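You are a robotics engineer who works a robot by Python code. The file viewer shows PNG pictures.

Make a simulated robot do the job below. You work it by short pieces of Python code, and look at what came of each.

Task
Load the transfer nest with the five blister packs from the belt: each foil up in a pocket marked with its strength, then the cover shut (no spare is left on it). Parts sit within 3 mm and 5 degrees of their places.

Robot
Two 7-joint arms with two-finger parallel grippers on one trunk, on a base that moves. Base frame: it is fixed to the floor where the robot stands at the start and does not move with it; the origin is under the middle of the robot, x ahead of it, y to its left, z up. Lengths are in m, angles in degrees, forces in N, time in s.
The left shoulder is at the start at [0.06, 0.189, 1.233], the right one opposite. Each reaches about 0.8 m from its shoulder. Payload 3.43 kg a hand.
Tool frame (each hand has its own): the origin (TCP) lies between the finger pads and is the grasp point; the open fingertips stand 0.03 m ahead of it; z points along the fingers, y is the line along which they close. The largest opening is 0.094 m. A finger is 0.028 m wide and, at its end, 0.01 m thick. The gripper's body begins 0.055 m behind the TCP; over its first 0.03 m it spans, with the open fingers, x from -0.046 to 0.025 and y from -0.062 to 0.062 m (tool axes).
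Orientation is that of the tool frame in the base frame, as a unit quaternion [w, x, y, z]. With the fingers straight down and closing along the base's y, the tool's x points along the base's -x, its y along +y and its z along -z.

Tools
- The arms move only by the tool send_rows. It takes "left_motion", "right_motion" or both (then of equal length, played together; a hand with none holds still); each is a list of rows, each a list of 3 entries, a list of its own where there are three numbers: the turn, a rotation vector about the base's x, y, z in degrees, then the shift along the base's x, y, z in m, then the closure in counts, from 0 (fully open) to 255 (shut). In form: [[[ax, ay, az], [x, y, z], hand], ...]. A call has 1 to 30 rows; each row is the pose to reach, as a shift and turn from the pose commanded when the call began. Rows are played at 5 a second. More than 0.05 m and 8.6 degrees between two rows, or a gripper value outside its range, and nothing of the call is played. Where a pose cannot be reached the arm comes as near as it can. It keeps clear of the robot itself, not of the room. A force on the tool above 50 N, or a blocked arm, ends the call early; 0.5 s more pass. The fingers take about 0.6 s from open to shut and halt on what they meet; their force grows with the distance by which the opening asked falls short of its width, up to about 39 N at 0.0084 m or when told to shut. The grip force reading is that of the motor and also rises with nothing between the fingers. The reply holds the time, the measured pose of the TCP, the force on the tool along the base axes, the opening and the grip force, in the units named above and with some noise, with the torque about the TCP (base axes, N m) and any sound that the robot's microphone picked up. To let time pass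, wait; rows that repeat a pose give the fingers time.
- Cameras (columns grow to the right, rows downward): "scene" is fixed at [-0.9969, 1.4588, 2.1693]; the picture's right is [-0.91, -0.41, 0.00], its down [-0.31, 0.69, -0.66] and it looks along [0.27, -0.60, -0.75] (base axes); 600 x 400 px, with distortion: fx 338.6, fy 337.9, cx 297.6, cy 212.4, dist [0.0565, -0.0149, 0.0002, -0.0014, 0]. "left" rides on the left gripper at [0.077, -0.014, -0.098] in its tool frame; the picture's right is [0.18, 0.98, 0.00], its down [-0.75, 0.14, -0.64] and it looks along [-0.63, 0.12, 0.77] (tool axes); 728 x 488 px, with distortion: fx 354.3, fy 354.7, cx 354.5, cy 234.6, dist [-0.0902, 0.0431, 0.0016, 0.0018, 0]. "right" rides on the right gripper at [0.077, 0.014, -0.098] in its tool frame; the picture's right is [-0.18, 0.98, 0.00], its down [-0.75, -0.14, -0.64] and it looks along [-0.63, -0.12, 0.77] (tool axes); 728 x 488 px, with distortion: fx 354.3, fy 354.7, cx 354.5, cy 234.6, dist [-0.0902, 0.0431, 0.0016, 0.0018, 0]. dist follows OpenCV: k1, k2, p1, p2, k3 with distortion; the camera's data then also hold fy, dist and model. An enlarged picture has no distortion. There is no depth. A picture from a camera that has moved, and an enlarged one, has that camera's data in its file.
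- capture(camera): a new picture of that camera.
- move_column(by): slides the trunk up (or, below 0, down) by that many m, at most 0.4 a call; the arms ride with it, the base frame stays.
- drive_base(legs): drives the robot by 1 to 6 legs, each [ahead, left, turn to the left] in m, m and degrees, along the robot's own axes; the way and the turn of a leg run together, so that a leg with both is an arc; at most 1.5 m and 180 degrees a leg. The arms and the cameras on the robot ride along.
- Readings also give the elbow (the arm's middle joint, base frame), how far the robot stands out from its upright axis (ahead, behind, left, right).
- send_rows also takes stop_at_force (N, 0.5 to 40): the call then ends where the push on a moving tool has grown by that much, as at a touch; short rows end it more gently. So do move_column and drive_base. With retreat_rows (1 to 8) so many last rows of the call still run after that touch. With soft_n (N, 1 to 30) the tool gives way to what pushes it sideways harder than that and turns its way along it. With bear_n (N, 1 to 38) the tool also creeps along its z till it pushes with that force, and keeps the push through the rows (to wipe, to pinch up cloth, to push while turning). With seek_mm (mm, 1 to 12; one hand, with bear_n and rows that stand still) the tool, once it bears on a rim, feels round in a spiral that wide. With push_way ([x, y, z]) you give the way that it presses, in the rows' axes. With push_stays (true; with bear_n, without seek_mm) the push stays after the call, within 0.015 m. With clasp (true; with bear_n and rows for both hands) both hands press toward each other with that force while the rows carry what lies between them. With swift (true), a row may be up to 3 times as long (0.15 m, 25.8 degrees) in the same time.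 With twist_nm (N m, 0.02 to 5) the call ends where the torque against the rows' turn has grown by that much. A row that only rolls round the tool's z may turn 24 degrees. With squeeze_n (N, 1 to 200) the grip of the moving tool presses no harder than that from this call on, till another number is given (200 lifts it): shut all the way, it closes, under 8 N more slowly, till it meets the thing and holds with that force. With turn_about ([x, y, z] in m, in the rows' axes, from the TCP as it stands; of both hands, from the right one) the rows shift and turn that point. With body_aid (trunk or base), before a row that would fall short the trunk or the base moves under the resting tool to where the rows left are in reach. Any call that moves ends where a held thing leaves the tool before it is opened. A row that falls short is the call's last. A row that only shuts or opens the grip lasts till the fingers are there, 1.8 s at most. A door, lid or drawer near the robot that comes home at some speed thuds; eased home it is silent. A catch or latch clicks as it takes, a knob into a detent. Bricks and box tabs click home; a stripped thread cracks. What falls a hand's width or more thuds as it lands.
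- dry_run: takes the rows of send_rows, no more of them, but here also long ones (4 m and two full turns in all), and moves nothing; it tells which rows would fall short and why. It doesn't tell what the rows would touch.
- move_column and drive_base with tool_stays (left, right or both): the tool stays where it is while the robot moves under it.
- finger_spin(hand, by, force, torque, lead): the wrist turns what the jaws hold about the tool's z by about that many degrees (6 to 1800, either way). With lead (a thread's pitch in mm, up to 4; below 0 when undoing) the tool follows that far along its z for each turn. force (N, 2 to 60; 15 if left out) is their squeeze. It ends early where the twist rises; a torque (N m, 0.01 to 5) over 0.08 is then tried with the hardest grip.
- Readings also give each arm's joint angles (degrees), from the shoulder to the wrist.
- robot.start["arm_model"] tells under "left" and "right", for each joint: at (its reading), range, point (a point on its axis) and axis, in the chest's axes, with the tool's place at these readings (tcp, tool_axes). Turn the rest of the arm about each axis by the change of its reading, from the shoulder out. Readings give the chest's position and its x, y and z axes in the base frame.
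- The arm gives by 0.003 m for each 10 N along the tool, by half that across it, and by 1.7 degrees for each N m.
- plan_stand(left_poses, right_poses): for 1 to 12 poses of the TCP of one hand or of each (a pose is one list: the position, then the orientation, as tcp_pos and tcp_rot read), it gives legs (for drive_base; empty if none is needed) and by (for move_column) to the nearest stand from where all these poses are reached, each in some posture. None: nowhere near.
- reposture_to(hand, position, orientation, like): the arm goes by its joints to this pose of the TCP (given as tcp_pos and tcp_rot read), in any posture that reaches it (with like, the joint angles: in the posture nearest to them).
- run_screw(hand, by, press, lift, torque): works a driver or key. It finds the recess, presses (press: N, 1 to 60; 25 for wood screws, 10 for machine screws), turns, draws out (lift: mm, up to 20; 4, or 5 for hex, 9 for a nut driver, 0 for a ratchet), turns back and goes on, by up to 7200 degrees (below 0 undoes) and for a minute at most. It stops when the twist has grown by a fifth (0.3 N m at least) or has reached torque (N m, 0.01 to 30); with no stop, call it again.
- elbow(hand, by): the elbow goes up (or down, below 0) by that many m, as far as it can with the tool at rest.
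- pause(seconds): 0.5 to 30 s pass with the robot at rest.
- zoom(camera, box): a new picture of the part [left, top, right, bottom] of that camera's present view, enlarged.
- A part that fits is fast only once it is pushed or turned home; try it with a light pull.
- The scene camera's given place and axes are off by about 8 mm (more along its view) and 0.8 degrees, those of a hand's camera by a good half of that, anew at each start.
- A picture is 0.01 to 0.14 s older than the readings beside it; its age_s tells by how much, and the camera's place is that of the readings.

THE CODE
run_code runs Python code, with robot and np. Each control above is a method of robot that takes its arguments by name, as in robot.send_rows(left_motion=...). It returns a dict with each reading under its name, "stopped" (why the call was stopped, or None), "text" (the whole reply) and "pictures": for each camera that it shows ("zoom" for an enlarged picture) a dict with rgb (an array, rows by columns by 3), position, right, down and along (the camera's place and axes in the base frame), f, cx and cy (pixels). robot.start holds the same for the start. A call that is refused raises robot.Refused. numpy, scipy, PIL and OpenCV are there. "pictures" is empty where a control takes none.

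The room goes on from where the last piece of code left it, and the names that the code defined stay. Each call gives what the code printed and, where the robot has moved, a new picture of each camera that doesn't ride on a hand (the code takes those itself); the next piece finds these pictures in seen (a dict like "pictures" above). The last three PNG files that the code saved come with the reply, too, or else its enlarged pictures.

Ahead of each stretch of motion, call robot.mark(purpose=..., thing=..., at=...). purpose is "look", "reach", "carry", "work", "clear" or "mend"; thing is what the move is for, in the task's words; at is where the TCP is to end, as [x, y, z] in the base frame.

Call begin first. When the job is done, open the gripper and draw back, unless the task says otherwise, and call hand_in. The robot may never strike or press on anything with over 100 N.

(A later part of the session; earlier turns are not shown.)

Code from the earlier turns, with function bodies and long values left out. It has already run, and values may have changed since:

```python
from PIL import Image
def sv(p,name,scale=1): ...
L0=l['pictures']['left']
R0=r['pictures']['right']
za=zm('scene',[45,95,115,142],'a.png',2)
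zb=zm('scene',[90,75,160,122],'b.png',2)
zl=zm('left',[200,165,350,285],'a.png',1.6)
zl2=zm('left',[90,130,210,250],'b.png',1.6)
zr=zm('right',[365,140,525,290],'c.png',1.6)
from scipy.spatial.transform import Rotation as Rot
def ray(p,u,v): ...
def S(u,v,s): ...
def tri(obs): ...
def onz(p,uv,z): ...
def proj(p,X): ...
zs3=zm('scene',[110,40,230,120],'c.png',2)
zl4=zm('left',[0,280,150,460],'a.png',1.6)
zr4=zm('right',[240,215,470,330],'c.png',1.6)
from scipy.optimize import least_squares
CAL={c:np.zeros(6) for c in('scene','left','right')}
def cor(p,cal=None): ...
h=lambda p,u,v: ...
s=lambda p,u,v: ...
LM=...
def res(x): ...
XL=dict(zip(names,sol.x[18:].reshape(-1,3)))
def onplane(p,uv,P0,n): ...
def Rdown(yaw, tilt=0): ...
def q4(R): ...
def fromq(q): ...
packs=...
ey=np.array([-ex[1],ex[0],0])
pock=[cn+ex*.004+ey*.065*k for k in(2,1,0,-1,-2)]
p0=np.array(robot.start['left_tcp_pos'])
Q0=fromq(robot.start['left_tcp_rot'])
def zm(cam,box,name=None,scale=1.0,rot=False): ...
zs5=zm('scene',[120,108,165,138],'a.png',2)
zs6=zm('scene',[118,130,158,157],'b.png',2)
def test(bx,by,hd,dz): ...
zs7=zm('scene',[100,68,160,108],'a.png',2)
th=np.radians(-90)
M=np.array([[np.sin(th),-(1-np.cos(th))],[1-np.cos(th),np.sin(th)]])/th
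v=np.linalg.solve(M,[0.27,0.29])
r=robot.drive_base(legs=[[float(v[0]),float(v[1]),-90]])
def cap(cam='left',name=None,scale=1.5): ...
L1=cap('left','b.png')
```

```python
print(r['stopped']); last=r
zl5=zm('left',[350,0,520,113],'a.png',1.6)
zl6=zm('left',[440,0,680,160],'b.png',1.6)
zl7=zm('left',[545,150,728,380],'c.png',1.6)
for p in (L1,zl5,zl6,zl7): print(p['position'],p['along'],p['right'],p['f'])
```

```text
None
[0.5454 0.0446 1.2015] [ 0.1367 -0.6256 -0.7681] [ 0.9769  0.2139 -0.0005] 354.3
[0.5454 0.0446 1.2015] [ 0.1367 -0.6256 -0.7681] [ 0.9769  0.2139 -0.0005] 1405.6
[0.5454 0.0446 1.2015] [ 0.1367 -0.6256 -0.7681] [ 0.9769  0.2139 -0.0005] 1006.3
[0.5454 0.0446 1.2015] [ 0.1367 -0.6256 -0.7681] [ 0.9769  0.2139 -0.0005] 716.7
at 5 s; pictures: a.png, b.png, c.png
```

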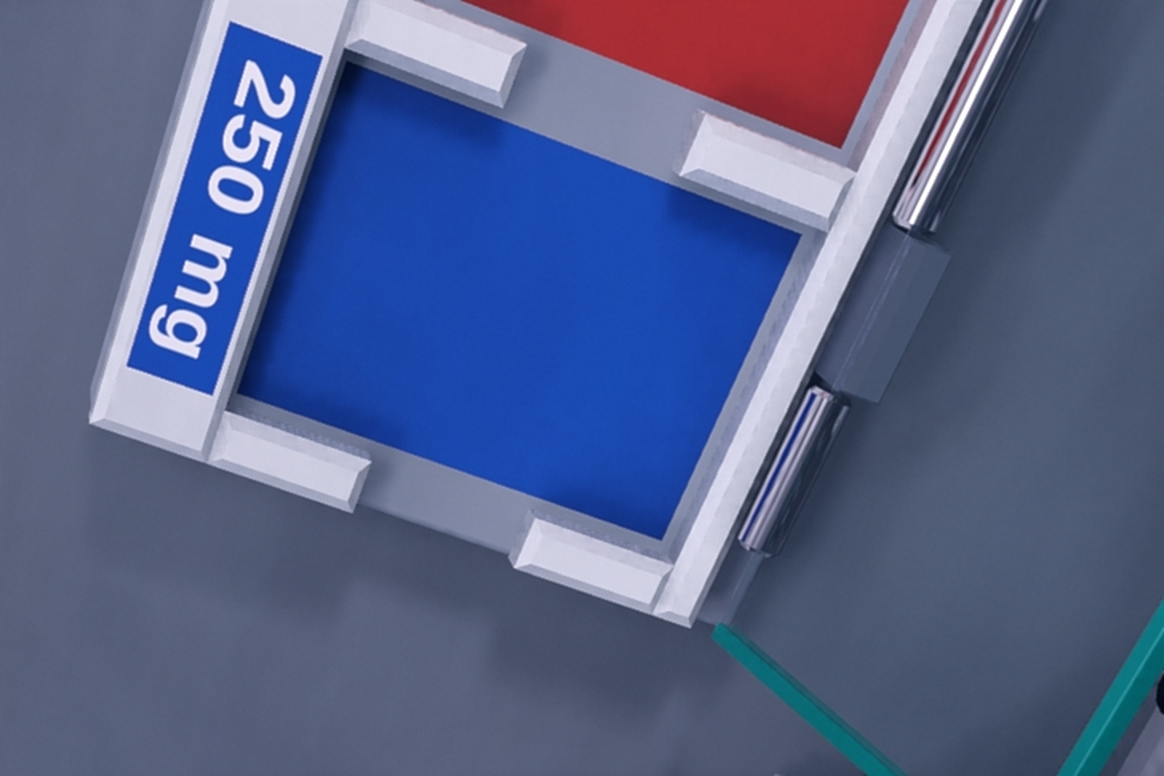

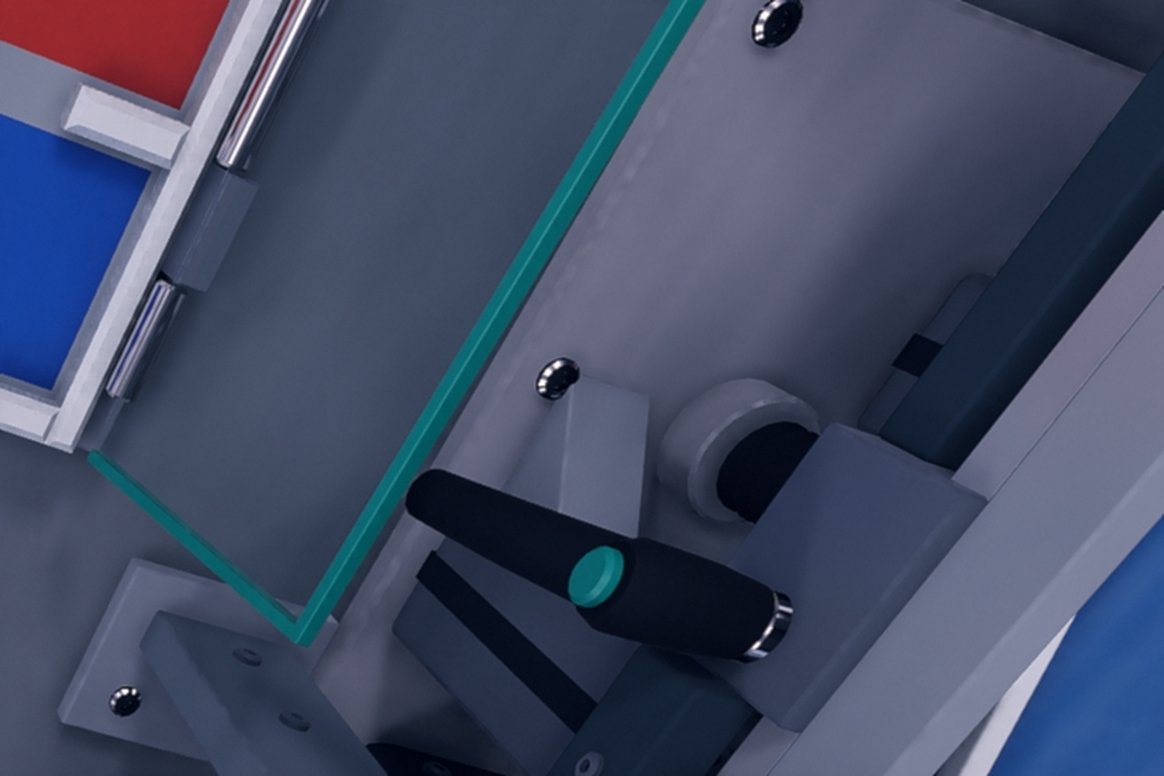

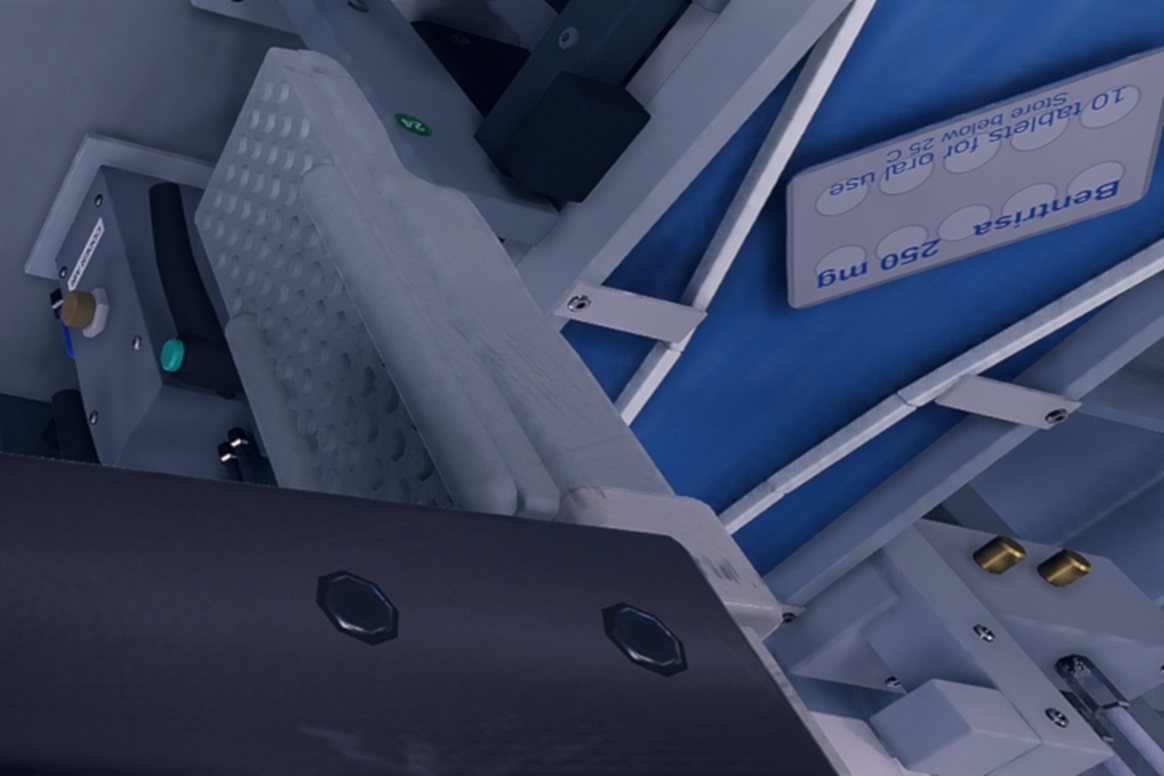

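```python
LM['lab1'].append(h(zl5,127,367));LM['lab2'].append(h(zl5,231,21))
LM['lab3']=[h(zl2,392,277),h(zr,294,216),h(zl5,211,395)]
LM['lab4']=[h(zl2,615,324),h(zr,447,202),h(zl5,322,55)]
LM['s1'].append(h(zl6,125,701));LM['s2'].append(h(zl6,777,21));LM['s3'].append(h(zl6,557,378))
LM['br_far']=[h(zl7,1058,415),s(zs7,604,329)]
LM['br_near']=[h(zl7,579,302),h(zl4,261,245)]
LM['br_far2']=[h(zl7,789,616),h(zl4,107,444)]
LM['cs1']=[h(zl7,984,633),s(zs7,680,154),h(zl4,183,547)]
LM['cs2']=[h(zl7,1057,717),s(zs7,649,72),h(zl4,125,626)]
LM['knob1']=[h(zl6,592,578),h(zr4,891,523)]
LM['knob2']=[h(zl7,171,355),h(zr4,363,507),s(zs3,584,532)]
LM['E1']=[h(zl7,788,174),s(zs7,811,506)]
LM['p5a']=[h(zl5,801,235),h(zr,441,398)]
LM['p5b']=[h(zl5,662,540),h(zr,301,409),s(zs5,1157,437)]
LM['p4b']=[h(zl5,840,148),h(zr,477,395)]
for n in ('lab1','lab2','s1','s2','s3'):
    p,uv=LM[n][-1];print(n,proj(cor(p),XL[n])[0]-uv)
FLAT=[('Tt','St'),('Tb','Sb'),('nP','nM'),('fP','nP'),('fM','nM'),('y1','y4'),('y2','y3'),('y1','y2'),('d1','d2'),('s2','s3'),('lab1','lab2'),('lab3','lab4'),('lab1','lab4'),('br_far','br_near'),('E1','p100'),('p5a','p5b'),('p5a','p4b')]
def BA(show=True):
    global XL
    names=list(LM);X0=np.array([tri([(cor(p),uv) for p,uv in LM[n]])[0] for n in names])
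    pics={id(p):p for n in names for p,_ in LM[n]}
    def res(x):
        cal={c:x[6*i:6*i+6] for i,c in enumerate(('scene','left','right'))}
        cp={k:cor(p,cal) for k,p in pics.items()}
        X=dict(zip(names,x[18:].reshape(-1,3)));r=[]
        for n in names:
            for p,uv in LM[n]: r+=list((proj(cp[id(p)],X[n])[0]-uv)/1.0)
        r+=list(cal['scene'][:3]/np.radians(.6))+list(cal['scene'][3:]/np.array([.006,.006,.012]))
        for c in('left','right'): r+=list(cal[c][:3]/np.radians(.35))+list(cal[c][3:]/np.array([.003,.003,.005]))
        for a,b in FLAT: r.append((X[a][2]-X[b][2])/.0005)
        return np.array(r)
    sol=least_squares(res,np.r_[CAL['scene'],CAL['left'],CAL['right'],X0.ravel()],loss='soft_l1',x_scale=1e-3)
    cov=np.linalg.inv(sol.jac.T@sol.jac);sd=np.sqrt(np.diag(cov))
    for i,c in enumerate(('scene','left','right')):
        CAL[c]=sol.x[6*i:6*i+6];print(c,np.degrees(CAL[c][:3]),CAL[c][3:]*1000,'sd',np.degrees(sd[6*i:6*i+3]),sd[6*i+3:6*i+6]*1000)
    XL=dict(zip(names,sol.x[18:].reshape(-1,3)))
    for n in names:
        if show is True or n in show: print(n,XL[n],[np.round(proj(cor(p),XL[n])[0]-uv,1).tolist() for p,uv in LM[n]])
BA()
```

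```text
lab1 [-12.3467  -0.1249]
lab2 [-12.383    2.3971]
s1 [-8.4263  0.7074]
s2 [-8.7894  2.5376]
s3 [-8.5495  2.1077]
scene [ 0.4387  0.714  -0.0241] [ 4.2902 -2.4125  3.9246] sd [0.1065 0.1467 0.1709] [ 6.7169  5.4311 10.095 ]
left [0.1932 0.0849 0.1315] [-0.2201  4.0049  2.092 ] sd [0.0851 0.1325 0.1622] [1.3883 2.4599 2.8856]
right [ 0.2067 -0.1984  0.1142] [-0.4088  0.0375  9.4934] sd [0.1083 0.1663 0.1673] [1.2328 2.2827 2.9737]
Tt [0.5234 0.1885 0.6809] [[-0.2, -0.1], [0.2, 0.3], [0.2, 0.3]]
Tb [0.5227 0.1878 0.6545] [[-0.5, 0.2], [0.6, 0.0], [0.4, 0.2]]
St [0.5163 0.0584 0.6809] [[-0.6, 0.0], [0.4, 0.1], [-0.0, 0.7]]
Sb [0.5157 0.059  0.6545] [[0.1, -0.2], [0.0, 0.4], [0.3, 0.5]]
Ct [0.5369 0.4335 0.6705] [[0.2, -0.2], [-0.1, 0.1], [-0.2, -0.2]]
Cb [0.5367 0.434  0.6433] [[0.4, 0.2], [-0.2, -0.0], [0.4, -0.1]]
y1 [0.5653 0.1659 0.7868] [[-0.0, 0.1], [0.2, 0.3]]
y2 [0.5681 0.2157 0.7868] [[-0.1, -0.2], [0.4, 0.5], [-0.0, -0.0]]
y3 [0.5762 0.365  0.7869] [[0.6, -0.0], [-0.3, 0.4], [0.5, 0.3]]
y4 [0.5789 0.4147 0.7867] [[0.3, 0.3], [-0.0, 0.1], [0.6, -0.1]]
nP [0.6039 0.2776 0.7686] [[0.0, -0.3], [-0.2, -0.2], [-1.2, -0.3]]
nM [ 0.5753 -0.055   0.7687] [[-0.1, -0.2], [0.0, 0.2], [-0.3, 0.5]]
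fP [0.7208 0.2675 0.7685] [[0.2, 0.3], [0.8, -0.3]]
fM [ 0.6923 -0.0648  0.7687] [[0.0, 0.2], [0.4, 0.5]]
s1 [ 0.7401 -0.1323  0.755 ] [[0.3, 0.2], [0.2, 0.0], [-0.0, 0.2], [-0.4, 0.4]]
s2 [0.8161 0.0565 0.7589] [[0.7, 0.1], [0.7, 0.3], [0.0, 0.2]]
s3 [ 0.8113 -0.0232  0.7589] [[0.5, -0.1], [0.3, 0.5], [0.0, 0.4]]
d1 [0.5288 0.2775 0.1149] [[0.9, 0.1], [-1.0, 0.1], [0.1, 0.5]]
d2 [0.5529 0.7079 0.1149] [[-0.4, 0.5], [0.6, -0.1], [0.9, -0.4]]
led [ 0.7545 -0.1793  0.9623] [[0.1, 0.1], [0.2, -0.1]]
p100 [0.8774 0.4797 0.9502] [[0.1, -0.4], [-0.2, -0.8]]
cvM [ 0.7204 -0.0651  0.8738] [[-0.1, -0.3], [-0.6, -0.5]]
lab1 [ 0.5791 -0.0442  0.771 ] [[-0.4, -0.2], [-0.5, -0.3], [0.5, -0.4]]
lab2 [0.5836 0.0075 0.7709] [[-0.4, 0.0], [0.4, -0.4], [0.2, -0.0]]
lab3 [ 0.5945 -0.0454  0.7711] [[-0.3, -0.4], [-0.3, -0.2], [0.5, -0.2]]
lab4 [0.5989 0.0062 0.7709] [[0.0, 0.4], [0.6, -0.1], [-0.3, 0.2]]
br_far [ 0.956  -0.131   0.9569] [[-0.0, -0.1], [-0.0, -0.1]]
br_near [ 0.7848 -0.1215  0.9569] [[-0.2, 0.2], [0.3, 0.2]]
br_far2 [ 0.945  -0.237   0.9596] [[-0.8, 0.3], [0.7, 0.8]]
cs1 [ 0.9706 -0.2009  0.9863] [[-0.1, -0.2], [-0.0, -0.3], [0.1, 0.1]]
cs2 [ 0.972  -0.2016  1.0157] [[0.2, 0.4], [0.3, 0.1], [0.2, -0.3]]
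knob1 [ 0.7456 -0.0307  0.9125] [[-0.1, -0.3], [-0.5, 0.5]]
knob2 [ 0.7039 -0.2012  0.9133] [[0.0, -0.2], [-0.0, 0.3], [0.4, 0.1]]
E1 [ 0.8187 -0.0745  0.9503] [[-0.4, 0.1], [-0.8, 0.3]]
p5a [ 0.6876 -0.0017  0.762 ] [[0.1, -0.2], [-0.6, -0.2]]
p5b [ 0.6831 -0.0532  0.7618] [[-0.4, -0.1], [-0.3, -0.2], [-2.5, -0.5]]
p4b [0.6886 0.0116 0.7621] [[0.1, -0.1], [-0.6, -0.2]]
at 5 s; pictures: none, as the robot has not moved
```

```python
f1=zm('left',[150,110,300,240],'a.png',1.6)
f2=zm('left',[420,150,570,280],'b.png',1.6)
f3=zm('left',[90,200,650,400],'c.png',1.6)
Rc=np.stack([L1['right'],L1['down'],L1['along']],1)
print(fromq(last['left_tcp_rot']).inv().as_matrix()@Rc, fromq(last['left_tcp_rot']).inv().apply(L1['position']-last['left_tcp_pos']))
Rc=np.stack([L0['right'],L0['down'],L0['along']],1)
print(Q0.inv().as_matrix()@Rc, Q0.inv().apply(L0['position']-p0))
Rc=np.stack([R0['right'],R0['down'],R0['along']],1);Qr=fromq(robot.start['right_tcp_rot'])
print(Qr.inv().as_matrix()@Rc, Qr.inv().apply(R0['position']-robot.start['right_tcp_pos']))
```

```text
[[ 0.1848 -0.7539 -0.6305]
 [ 0.9828  0.1414  0.1191]
 [-0.0006 -0.6416  0.767 ]] [ 0.0753 -0.0165 -0.0971]
[[ 0.1815 -0.7547 -0.6304]
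 [ 0.9834  0.1383  0.1175]
 [-0.0014 -0.6413  0.7674]] [ 0.0774 -0.0154 -0.0973]
[[-0.1835 -0.7537 -0.631 ]
 [ 0.983  -0.1408 -0.1177]
 [-0.0001 -0.642   0.7667]] [ 0.0775  0.0136 -0.0976]
at 5 s; pictures: a.png, b.png, c.png
```

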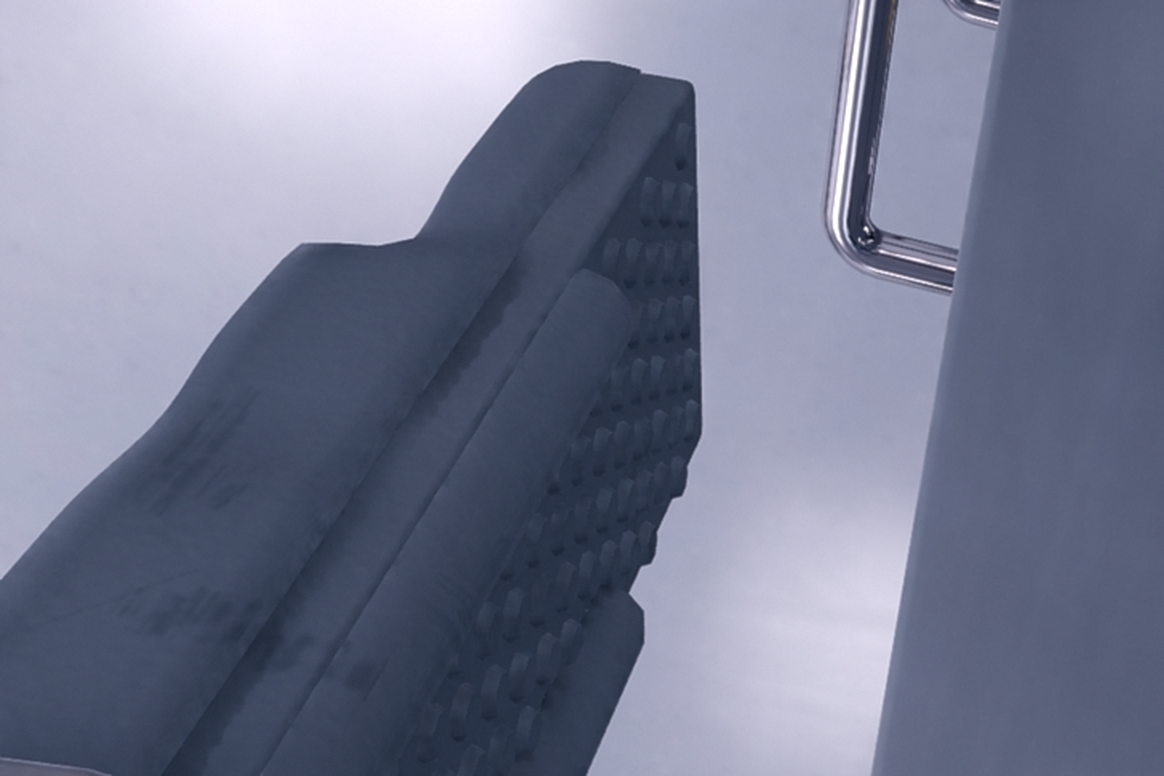

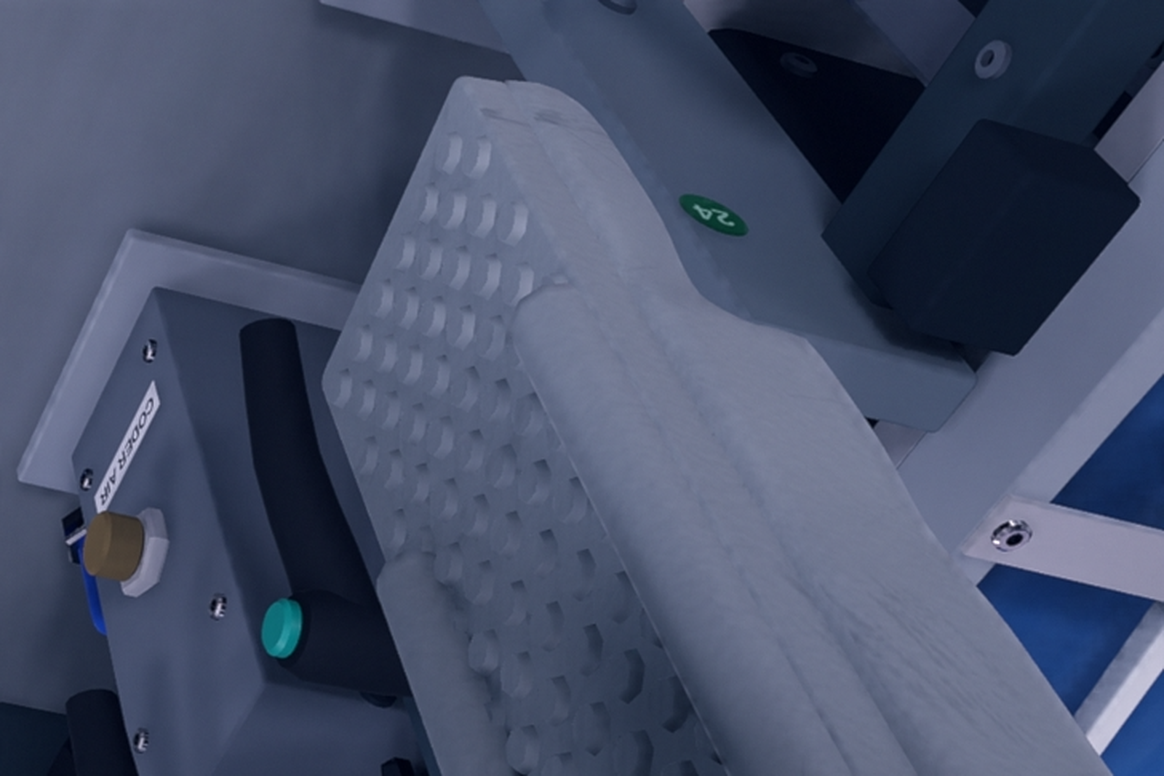

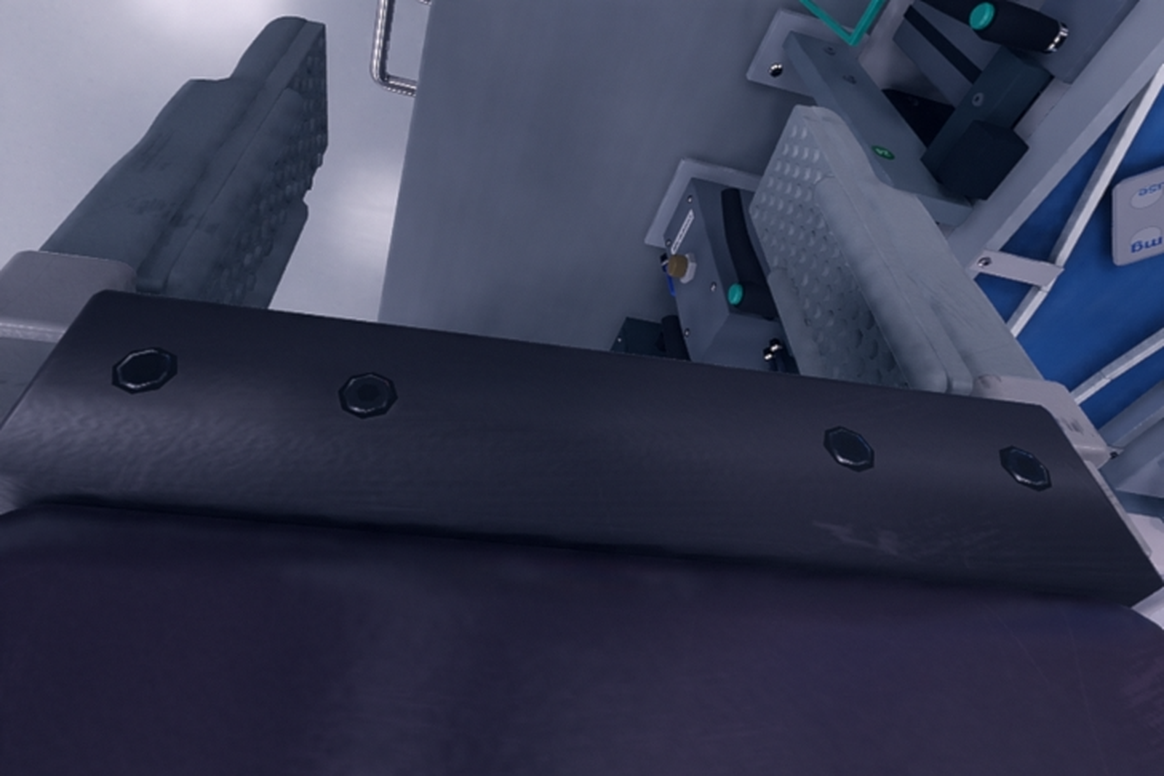

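```python
rr=robot.capture(camera='left');print([k for k in rr])
a_=np.arcsin(0.1835);b_=np.arcsin(0.6416)
rad=np.array([np.cos(a_),-np.sin(a_),0]);rt=np.array([np.sin(a_),np.cos(a_),0]);al=-rad*np.sin(b_)+np.array([0,0,np.cos(b_)])
RM=np.stack([rt,np.cross(al,rt),al],1);TM=np.array([0.0772,-0.0144,-0.0977]);print(RM)
def toolpose(p):
    R=np.stack([p['right'],p['down'],p['along']],1)@RM.T
    R=Rot.from_matrix(R);return p['position']-R.apply(TM),R
def intool(p):
    q=dict(p);q['position']=TM;q['right'],q['down'],q['along']=RM.T;return q
tf1,tf2,tf3=intool(f1),intool(f2),intool(f3)
TIP=[(tf1,S(694,82,1.6),1,-1),(tf1,S(702,436,1.6),-1,-1),(tf2,S(459,74,1.6),1,1),(tf2,S(321,384,1.6),-1,1)]
SCR=[S(145,370,1.6),S(368,395,1.6),S(849,448,1.6),S(1026,468,1.6)]
for p,uv,_,_ in TIP: print(onz(cor(p),uv,.03),onz(p,uv,.03))
G=np.array([.012,.0475,.03,.025,-.06,.045,.025])
def BA(show=True):
    global XL,G
    names=list(LM);X0=np.array([tri([(cor(p),uv) for p,uv in LM[n]])[0] for n in names])
    pics={id(p):p for n in names for p,_ in LM[n]}
    def res(x):
        cal={c:x[6*i:6*i+6] for i,c in enumerate(('scene','left','right'))}
        cp={k:cor(p,cal) for k,p in pics.items()}
        g=x[18:25];X=dict(zip(names,x[25:].reshape(-1,3)));r=[]
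        for p,uv,a,b in TIP: r+=list((proj(cor(p,cal),[a*g[0],b*g[1],g[2]])[0]-uv)/2.)
        for uv,y in zip(SCR,(-g[5],-g[6],g[6],g[5])): r+=list((proj(cor(tf3,cal),[g[3],y,g[4]])[0]-uv)/1.)
        r+=[(g[0]-.013)/.002,(g[1]-.0473)/.0007,(g[2]-.03)/.0007]
        for n in names:
            for p,uv in LM[n]: r+=list((proj(cp[id(p)],X[n])[0]-uv)/0.6)
        r+=list(cal['scene'][:3]/np.radians(.6))+list(cal['scene'][3:]/np.array([.006,.006,.012]))
        for c in('left','right'): r+=list(cal[c][:3]/np.radians(.35))+list(cal[c][3:]/np.array([.003,.003,.005]))
        for a,b in FLAT: r.append((X[a][2]-X[b][2])/.0005)
        return np.array(r)
    sol=least_squares(res,np.r_[CAL['scene'],CAL['left'],CAL['right'],G,X0.ravel()],loss='soft_l1',x_scale=1e-3)
    cov=np.linalg.inv(sol.jac.T@sol.jac);sd=np.sqrt(np.diag(cov))
    for i,c in enumerate(('scene','left','right')):
        CAL[c]=sol.x[6*i:6*i+6];print(c,np.degrees(CAL[c][:3]),CAL[c][3:]*1000,'sd',np.degrees(sd[6*i:6*i+3]),sd[6*i+3:6*i+6]*1000)
    G=sol.x[18:25];print('G',G,np.round(sol.fun[:19],1))
    XL=dict(zip(names,sol.x[25:].reshape(-1,3)))
    for n in names:
        if show is True or n in show: print(n,XL[n],[np.round(proj(cor(p),XL[n])[0]-uv,1).tolist() for p,uv in LM[n]])
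LM['p5b'].pop()
BA()
```

```text
['stopped', 'text', 'taken', 'pictures']
[[ 0.1835 -0.754  -0.6307]
 [ 0.983   0.1408  0.1177]
 [ 0.     -0.6416  0.767 ]]
[ 0.0149 -0.0459  0.03  ] [ 0.0191 -0.0465  0.03  ]
[-0.0119 -0.0458  0.03  ] [-0.0077 -0.0464  0.03  ]
[0.0151 0.0474 0.03  ] [0.0194 0.0462 0.03  ]
[-0.0119  0.0475  0.03  ] [-0.0075  0.0464  0.03  ]
scene [0.381  0.7453 0.0508] [ 1.5456 -6.9884  6.6012] sd [0.0824 0.1005 0.0973] [4.2266 3.9472 4.468 ]
left [0.2002 0.022  0.2204] [-1.1769  5.3604  1.1715] sd [0.0569 0.0642 0.0707] [0.1974 0.4885 1.1526]
right [ 0.2058 -0.2544  0.1925] [-0.3162  0.8478  8.5666] sd [0.0739 0.0993 0.0805] [0.8816 1.0037 1.0923]
G [ 0.0136  0.0472  0.0301  0.0242 -0.0631  0.0387  0.0212] [-0.  -0.  -0.   0.3  0.   0.1 -0.  -0.3 -0.  -0.3  0.1 -0.2  0.   0.3
 -0.1  0.2  0.3 -0.1  0.1]
Tt [0.5231 0.1875 0.6841] [[-0.2, -0.1], [0.1, 0.2], [0.0, 0.3]]
Tb [0.5223 0.1868 0.6576] [[-0.5, 0.2], [0.5, -0.1], [0.3, 0.1]]
St [0.5157 0.0577 0.6841] [[-0.5, -0.0], [0.3, 0.0], [-0.2, 0.6]]
Sb [0.5151 0.0584 0.6578] [[0.1, -0.2], [-0.1, 0.3], [0.1, 0.3]]
Ct [0.5369 0.4317 0.6738] [[0.2, -0.2], [-0.1, 0.0], [-0.3, -0.3]]
Cb [0.5367 0.4323 0.6466] [[0.4, 0.2], [-0.2, -0.0], [0.3, -0.1]]
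y1 [0.5647 0.1649 0.7897] [[-0.0, 0.0], [-0.0, 0.2]]
y2 [0.5676 0.2145 0.7898] [[-0.2, -0.3], [0.4, 0.4], [-0.2, -0.1]]
y3 [0.5759 0.3633 0.79  ] [[0.5, -0.1], [-0.2, 0.3], [0.4, 0.2]]
y4 [0.5788 0.4128 0.7897] [[0.3, 0.2], [-0.1, 0.1], [0.5, -0.1]]
nP [0.6034 0.2762 0.7716] [[0.1, -0.2], [-0.2, -0.1], [-1.4, -0.4]]
nM [ 0.5742 -0.0554  0.7717] [[-0.1, -0.1], [-0.0, 0.1], [-0.6, 0.3]]
fP [0.7201 0.2658 0.7713] [[0.2, 0.2], [0.8, -0.3]]
fM [ 0.6908 -0.0653  0.7718] [[0.0, 0.1], [0.2, 0.3]]
s1 [ 0.7384 -0.1326  0.7581] [[0.3, 0.2], [0.2, -0.1], [-0.1, 0.0], [-0.4, 0.5]]
s2 [0.8145 0.0554 0.7619] [[0.6, 0.1], [0.7, 0.2], [0.1, 0.2]]
s3 [ 0.8096 -0.0241  0.762 ] [[0.5, -0.2], [0.2, 0.3], [0.1, 0.3]]
d1 [0.5287 0.2763 0.1189] [[0.9, 0.1], [-1.2, 0.1], [0.2, 0.5]]
d2 [0.5536 0.7059 0.1187] [[-0.3, 0.6], [0.5, -0.2], [0.9, -0.3]]
led [ 0.7512 -0.1784  0.9655] [[-0.0, -0.0], [-0.0, 0.0]]
p100 [0.8765 0.4771 0.9527] [[0.0, -0.2], [-0.1, -0.5]]
cvM [ 0.7189 -0.0656  0.8765] [[-0.1, -0.3], [-0.8, -0.5]]
lab1 [ 0.5781 -0.0446  0.7741] [[-0.4, -0.1], [-0.5, -0.4], [0.5, -0.4]]
lab2 [0.5826 0.007  0.7739] [[-0.4, 0.0], [0.4, -0.5], [0.2, 0.0]]
lab3 [ 0.5933 -0.0458  0.7743] [[-0.3, -0.3], [-0.3, -0.3], [0.5, -0.2]]
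lab4 [0.5979 0.0056 0.774 ] [[0.0, 0.5], [0.6, -0.2], [-0.2, 0.2]]
br_far [ 0.9534 -0.1317  0.9593] [[-0.0, -0.1], [-0.0, -0.2]]
br_near [ 0.7828 -0.122   0.9594] [[-0.2, 0.1], [0.3, 0.2]]
br_far2 [ 0.9421 -0.2372  0.9622] [[-0.8, 0.2], [0.6, 0.8]]
cs1 [ 0.9678 -0.2015  0.9886] [[-0.1, -0.2], [-0.1, -0.3], [0.0, 0.1]]
cs2 [ 0.9692 -0.2022  1.0179] [[0.2, 0.3], [0.3, 0.1], [0.1, -0.3]]
knob1 [ 0.7439 -0.0314  0.9152] [[-0.1, -0.3], [-0.5, 0.5]]
knob2 [ 0.702  -0.2012  0.916 ] [[-0.0, -0.2], [-0.0, 0.2], [0.2, 0.0]]
E1 [ 0.8167 -0.0752  0.9529] [[-0.3, 0.1], [-1.0, 0.2]]
p5a [ 0.686  -0.0023  0.7658] [[0.0, -0.2], [-0.4, 0.1]]
p5b [ 0.6816 -0.0535  0.7657] [[-0.1, -0.0], [0.0, 0.2]]
p4b [0.6871 0.0108 0.7659] [[0.0, -0.1], [-0.4, 0.1]]
at 5 s; pictures: none, as the robot has not moved
```

```python
from scipy.ndimage import map_coordinates,gaussian_filter1d
from PIL import ImageDraw
def axes(yaw):
    a=np.radians(yaw);return np.array([np.cos(a),np.sin(a),0]),np.array([-np.sin(a),np.cos(a),0])
def samp(p,P):
    uv=proj(cor(p),P.reshape(-1,3))
    im=p['rgb'].astype(float)
    return np.stack([map_coordinates(im[...,c],[uv[:,1],uv[:,0]],order=1,cval=np.nan) for c in range(3)],-1).reshape(P.shape)
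def ortho(p,c,yaw,z,half=(.08,.08),res=.0002):
    e1,e2=axes(yaw);u=np.arange(half[0],-half[0],-res);v=np.arange(half[1],-half[1],-res)
    P=np.array([c[0],c[1],z])+u[:,None,None]*e1+v[None,:,None]*e2
    return Image.fromarray(np.nan_to_num(samp(p,P)).astype(np.uint8))
def box(im,x0,x1,y0,y1,col,res=.0002):
    d=ImageDraw.Draw(im);W,H=im.size
    d.rectangle([W/2-max(y0,y1)/res,H/2-max(x0,x1)/res,W/2-min(y0,y1)/res,H/2-min(x0,x1)/res],outline=col)
def edgepts(p,c,yaw,z,L=.085,W=.053,rng=.004,feat=lambda a:a[...,0],thr=20,n=25,fr=.85):
    e1,e2=axes(yaw);C=np.array([c[0],c[1],z]);out=[];t=np.arange(-rng,rng,.0001)
    for k,(nrm,tan,dn,dt) in enumerate(((e1,e2,L/2,W/2),(-e1,e2,L/2,W/2),(e2,e1,W/2,L/2),(-e2,e1,W/2,L/2))):
        for a in np.linspace(-fr,fr,n)*dt:
            P=C+(dn+t)[:,None]*nrm+a*tan;f=feat(samp(p,P))
            if np.isnan(f).any(): continue
            g=gaussian_filter1d(f,3,order=1);i=np.argmin(g)
            if 4<i<len(t)-5 and -g[i]*10>thr: out.append((k,P[i]))
    return out
def fitrect(pts,c,yaw,L=None,W=None):
    k=np.array([a for a,_ in pts]);P=np.array([b for _,b in pts])
    def res(x):
        e1,e2=axes(x[2]);d=P-np.array([x[0],x[1],0]);l=L or x[3];w=W or x[4]
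        return np.r_[np.choose(k,[d@e1-l/2,-d@e1-l/2,d@e2-w/2,-d@e2-w/2])*1e3,(x[3]-.085)*10,(x[4]-.053)*10]
    so=least_squares(res,[c[0],c[1],yaw,.085,.053],loss='soft_l1',f_scale=.3,x_scale=[1e-3,1e-3,1,1e-3,1e-3])
    so=least_squares(res,so.x,loss='cauchy',f_scale=.2,x_scale=[1e-3,1e-3,1,1e-3,1e-3])
    return so.x,np.bincount(k[abs(so.fun[:-2])<.4],minlength=4),np.median(abs(so.fun))
def fitpack(p,g,z,**kw):
    x=g
    for rng in(.006,.003):
        x,n,e=fitrect(edgepts(p,x[:2],x[2],z,rng=rng),x[:2],x[2],**kw)
    return x,n,round(e,2)
ZP=.9528;src={'A100':za,'B500':za,'C500':zb,'D250':zs7,'E250':zs7}
for n in packs:
    x=fitpack(src[n],packs[n],ZP);print(n,x);packs[n]=x[0][:3]
print(fitpack(zl7,packs['E250'],ZP))
g=packs['E250'];ims=[ortho(p,g,g[2],ZP) for p in(zs7,zl7)]
for im in ims:
    box(im,-.0425,.0425,-.0265,.0265,'yellow');box(im,-.014,.014,.033,.043,'red');box(im,-.014,.014,-.033,-.043,'red')
def side(ims,name):
    W=sum(i.width for i in ims);o=Image.new('RGB',(W,max(i.height for i in ims)));x=0
    for i in ims:o.paste(i,(x,0));x+=i.width
    o.save(name)
side(ims,'a.png')
```

```text
A100 (array([ 0.9121,  0.4451, -8.7761,  0.0857,  0.054 ]), array([21, 16, 25, 23]), np.float64(0.08))
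B500 (array([  0.898 ,   0.3214, -59.0285,   0.0854,   0.0528]), array([16, 11, 14, 25]), np.float64(0.17))
C500 (array([ 0.9107,  0.1639, 78.4615,  0.0856,  0.0539]), array([25, 22, 18, 21]), np.float64(0.12))
D250 (array([ 0.8762,  0.049 , 17.2004,  0.0858,  0.0533]), array([24, 22, 14, 17]), np.float64(0.15))
E250 (array([ 0.8658, -0.0678, 39.7572,  0.0857,  0.0549]), array([25, 21,  6, 16]), np.float64(0.22))
(array([ 0.8669, -0.069 , 39.7139,  0.0858,  0.0543]), array([ 4, 25, 25, 24]), np.float64(0.07))
at 5 s; pictures: a.png
```

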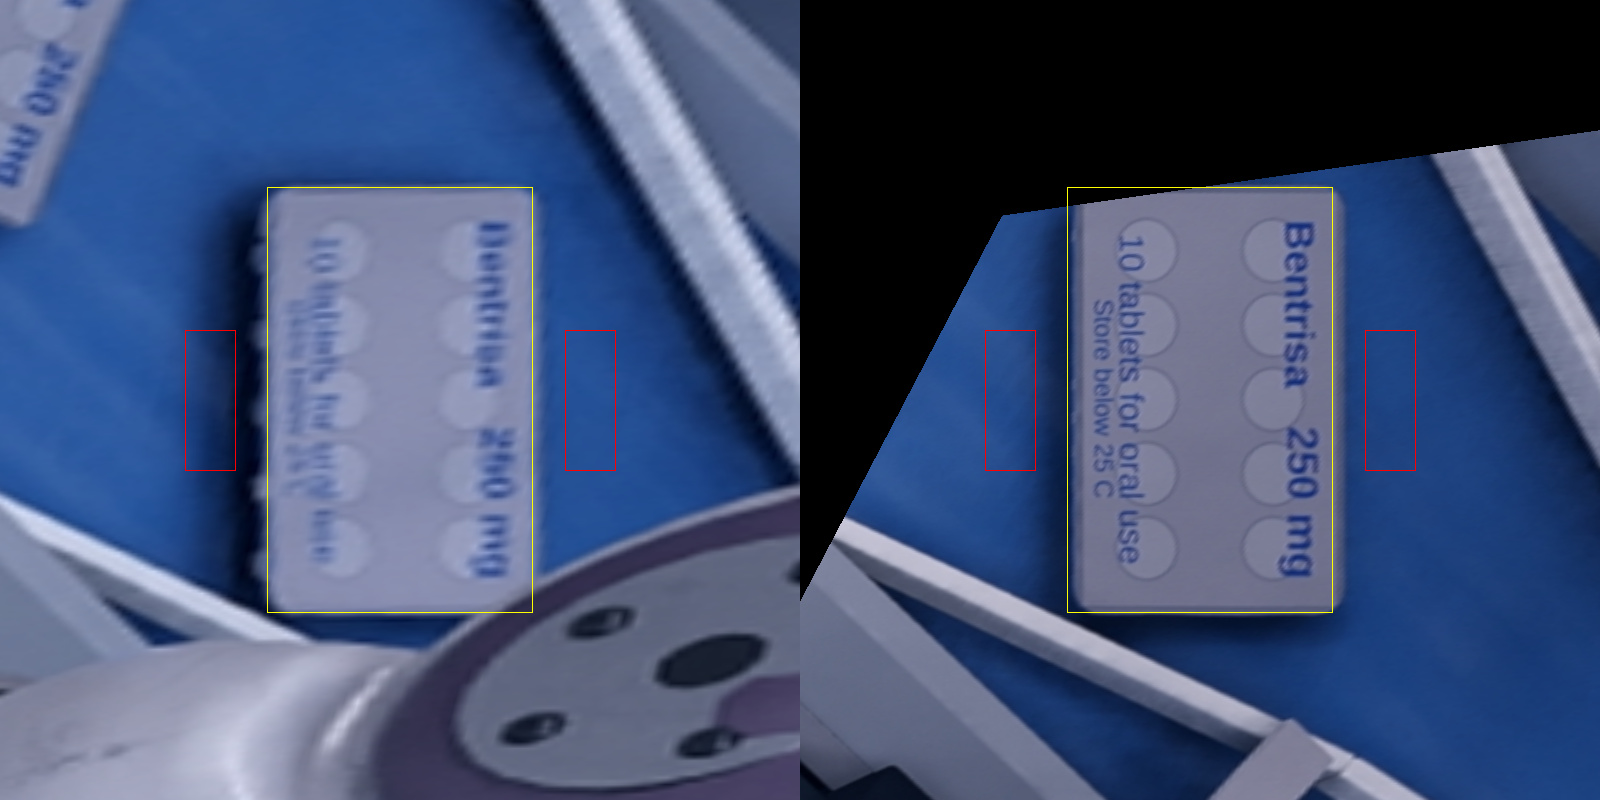

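```python
ZF=.7658;ZW=.774
sat=lambda a:(a.max(-1)-a.min(-1))/(a.max(-1)+10)*255
def fitfloor(p,g,z=ZF,**kw):
    x=g
    for rng in(.005,.002):
        x,n,e=fitrect(edgepts(p,x[:2],x[2],z,L=.085,W=.052,rng=rng,feat=sat,thr=40),x[:2],x[2],**kw)
    return x,n,round(e,2)
for k,p in((0,zl),(1,zl),(3,zr),(4,zr),(4,zl5),(0,zs6),(1,zs6),(2,zs6)):
    print(k,fitfloor(p,[pock[k][0]+.002,pock[k][1]-.002,-4.9]))
a=ortho(zl5,[.641,-.024],-4.9,ZW,half=(.08,.06));b=ortho(zl5,[.641,-.024],-4.9,ZF,half=(.08,.06))
for im in(a,b): box(im,-.0428,.0428,-.027,.027,'yellow');box(im,-.014,.014,.027,.037,'red');box(im,-.014,.014,-.027,-.037,'red')
side([a,b],'a.png')
c=np.array([.641,-.024,0])+ey*.065*3
a=ortho(zl,c,-4.9,ZW,half=(.08,.11))
for im in(a,): box(im,-.0428,.0428,-.027,.027,'yellow');box(im,-.014,.014,.027,.037,'red');box(im,-.014,.014,-.027,-.037,'red')
side([a],'b.png')
```

```text
0 (array([ 0.6635,  0.2337, -5.1393,  0.0858,  0.0513]), array([25,  9, 25, 25]), np.float64(0.05))
1 (array([ 0.6577,  0.1694, -5.1688,  0.0855,  0.051 ]), array([25,  8, 25, 25]), np.float64(0.03))
3 (array([ 0.6461,  0.0402, -5.0915,  0.0866,  0.0514]), array([25,  4, 25, 25]), np.float64(0.06))
4 (array([ 0.6411, -0.0243, -5.103 ,  0.0852,  0.0515]), array([25,  8, 25, 25]), np.float64(0.07))
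4 (array([ 0.6423, -0.0242, -5.0758,  0.0834,  0.0516]), array([25, 25, 25, 25]), np.float64(0.01))
0 (array([ 0.6652,  0.2336, -5.0607,  0.0822,  0.0517]), array([12,  6,  9,  1]), np.float64(0.01))
1 (array([ 0.6593,  0.1682, -5.0816,  0.0821,  0.053 ]), array([14,  6,  9,  0]), np.float64(0.02))
2 (array([ 0.6512,  0.1046, -5.1041,  0.0865,  0.0519]), array([25,  5,  8, 19]), np.float64(0.03))
at 5 s; pictures: a.png, b.png
```

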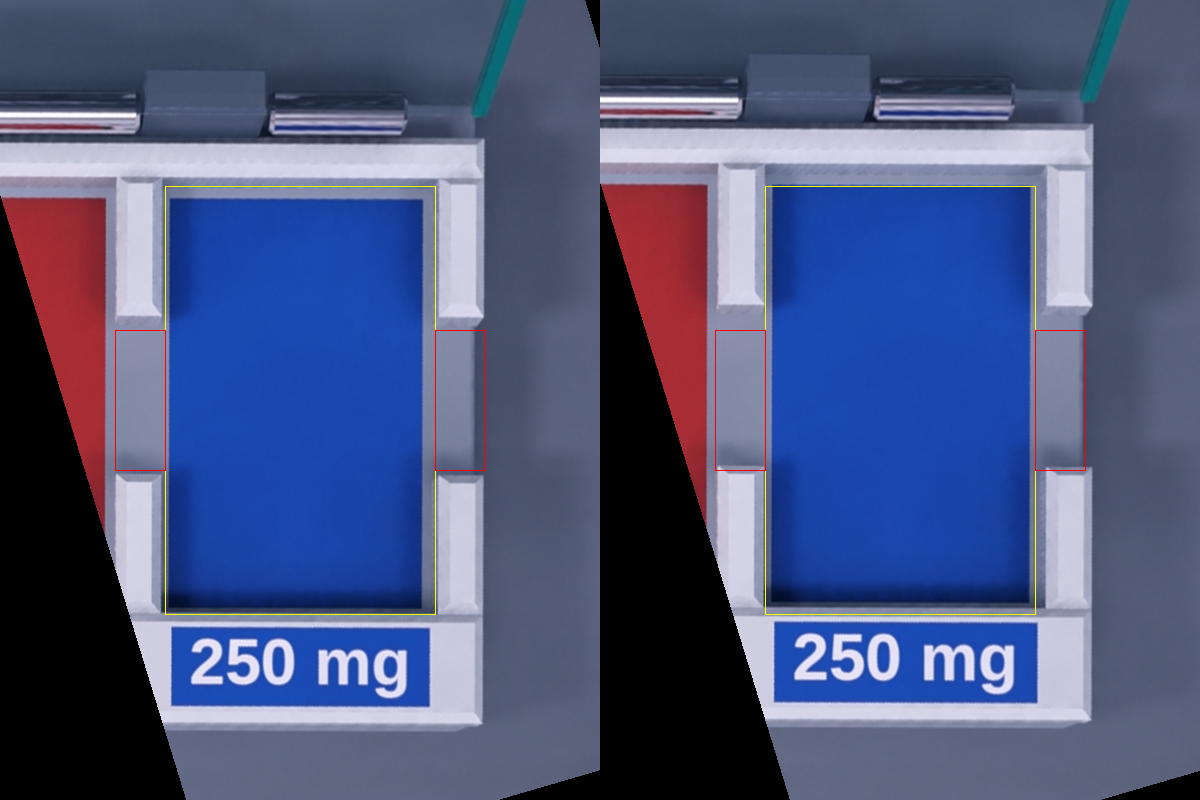

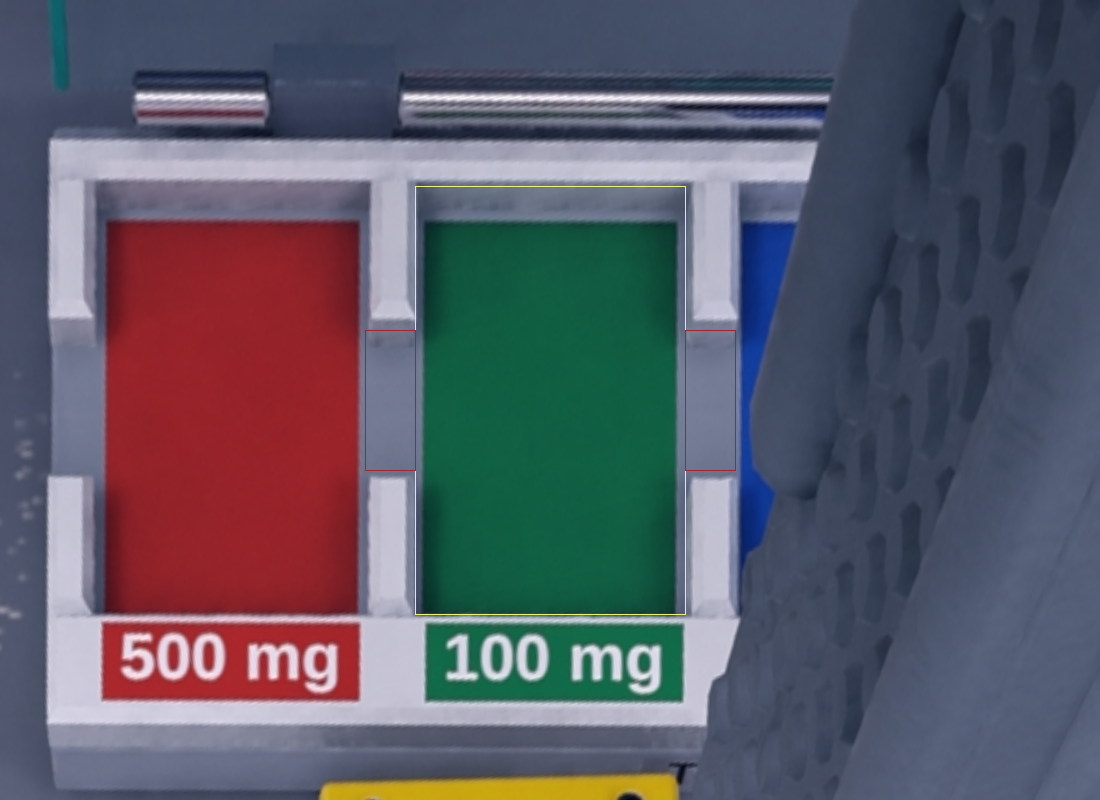

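```python
from scipy.interpolate import BSpline
NY=-5.1;ex,ey=axes(NY)
POCK=[np.array([.6423,-.0242,ZF])+ey*.0648*(4-k) for k in range(5)]
def cnt(w): return int(round(255*(1-w/.094)))
def now():
    p=cap('left');return toolpose(p)
def yawof(R):
    y=R.apply([0,1,0]);return np.degrees(np.arctan2(-y[0],y[1]))
def plan(P0,Ra,ctrl,Rb,g0,g1=None,vmax=.04,wmax=7.8,turn=(0,1),gr=(0,.7),nmin=2):
    pts=np.array([P0]+[np.array(c,float) for c in ctrl]);k=min(2,len(pts)-1)
    kn=np.r_[np.zeros(k),np.linspace(0,1,len(pts)-k+1),np.ones(k)]
    C=BSpline(kn,pts,k)(np.linspace(0,1,600));sl=np.r_[0,np.cumsum(np.linalg.norm(np.diff(C,axis=0),axis=1))];f=sl/max(sl[-1],1e-9)
    rv=(Rb*Ra.inv()).as_rotvec(degrees=True);ft=np.clip((f-turn[0])/(turn[1]-turn[0]),0,1)
    cost=np.r_[0,np.cumsum(np.maximum(np.diff(sl)/vmax,np.diff(ft)*np.linalg.norm(rv)/wmax))]
    n=nmin
    while True:
        i=np.arange(n);w=np.minimum(1,np.minimum(i+1,n-i)/2.5)
        if w.sum()>=cost[-1]: break
        n+=1
    cs=np.cumsum(w)/w.sum()*cost[-1];rows=[];g1=g0 if g1 is None else g1
    for c in cs:
        P=np.array([np.interp(c,cost,C[:,j]) for j in range(3)]);a=np.interp(c,cost,ft);gg=np.clip((c/cost[-1]-gr[0])/(gr[1]-gr[0]),0,1)
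        rows.append([(rv*a).tolist(),(P-P0).tolist(),int(round(g0+(g1-g0)*gg))])
    return rows
def rep(r):
    P,R=now()
    print('t',r['clock'],'stopped',r['stopped'],'tcp',P,'yaw %.2f'%yawof(R),'z-axis',R.apply([0,0,1]),'F',r['left_ft_force'],'T',r['left_wrist_torque'],'w',r['left_width'],'grip',r['left_finger_force'],'q',r['left_joint angles'],'elbow',r['left_elbow'],'chest',r['chest position'])
    ex_=[l for l in r['text'].split('\n') if not l.startswith(('clock','left_','right_','trunk','robot x','stands','chest'))]
    if ex_: print('  NOTE',ex_)
def go(ctrl,Rb,g0,g1=None,dry=False,opt={},**kw):
    global last
    P0,Ra=now();rows=plan(P0,Ra,ctrl,Rb,g0,g1,**kw)
    t=robot.dry_run(left_motion=rows)['text']
    if dry or 'every row is in reach' not in t:
        print(len(rows),'rows:',t)
        if dry:
            for r_ in rows: print(P0+r_[1],np.round(r_[0],1),r_[2])
            return
        raise RuntimeError('not in reach')
    last=robot.send_rows(left_motion=rows,**opt);rep(last);return last
OPEN=cnt(.066)
packs['E250']=np.array([.8667,-.0688,39.7]);g=packs['E250']
robot.mark(purpose='reach',thing='250 mg blister pack',at=[g[0],g[1],.979])
go([[.80,-.055,1.05],[g[0],g[1],1.006]],Rdown(g[2]),0,OPEN)
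L2=cap('left','a.png')
def look(c,yaw,z,half=(.055,.04),name=None):
    p=cap('left');e1,e2=axes(yaw);C=np.array([c[0],c[1],z])
    uv=proj(cor(p),[C+a*half[0]*e1+b*half[1]*e2 for a in(-1,1) for b in(-1,1)])
    lo=np.clip(uv.min(0),0,[727,487]);hi=np.clip(uv.max(0),0,[728,488])
    return zm('left',[lo[0],lo[1],hi[0],hi[1]],name,1.6)
vE=look(g,g[2],ZP,name='b.png');print(fitpack(vE,g,ZP))
```

```text
t 9.7 stopped None tcp [ 0.8696 -0.0703  1.004 ] yaw 39.85 z-axis [-0.0042  0.0047 -1.    ] F [0.6, -0.1, -1.1] T [0.0, 0.0, -0.01] w 0.0662 grip 0.0 q [51.1, 49.7, 8.1, 67.8, 0.0, 54.6, 76.9] elbow [0.6753, 0.0753, 1.3394] chest [0.2694, 0.294, 1.1814]
  NOTE ["left joints allow a turn about the tool's z of: [250.0, -90.0]"]
(array([ 0.8704, -0.0688, 39.737 ,  0.0857,  0.054 ]), array([25, 25, 25, 25]), np.float64(0.04))
at 10 s; pictures: scene, a.png, b.png
```

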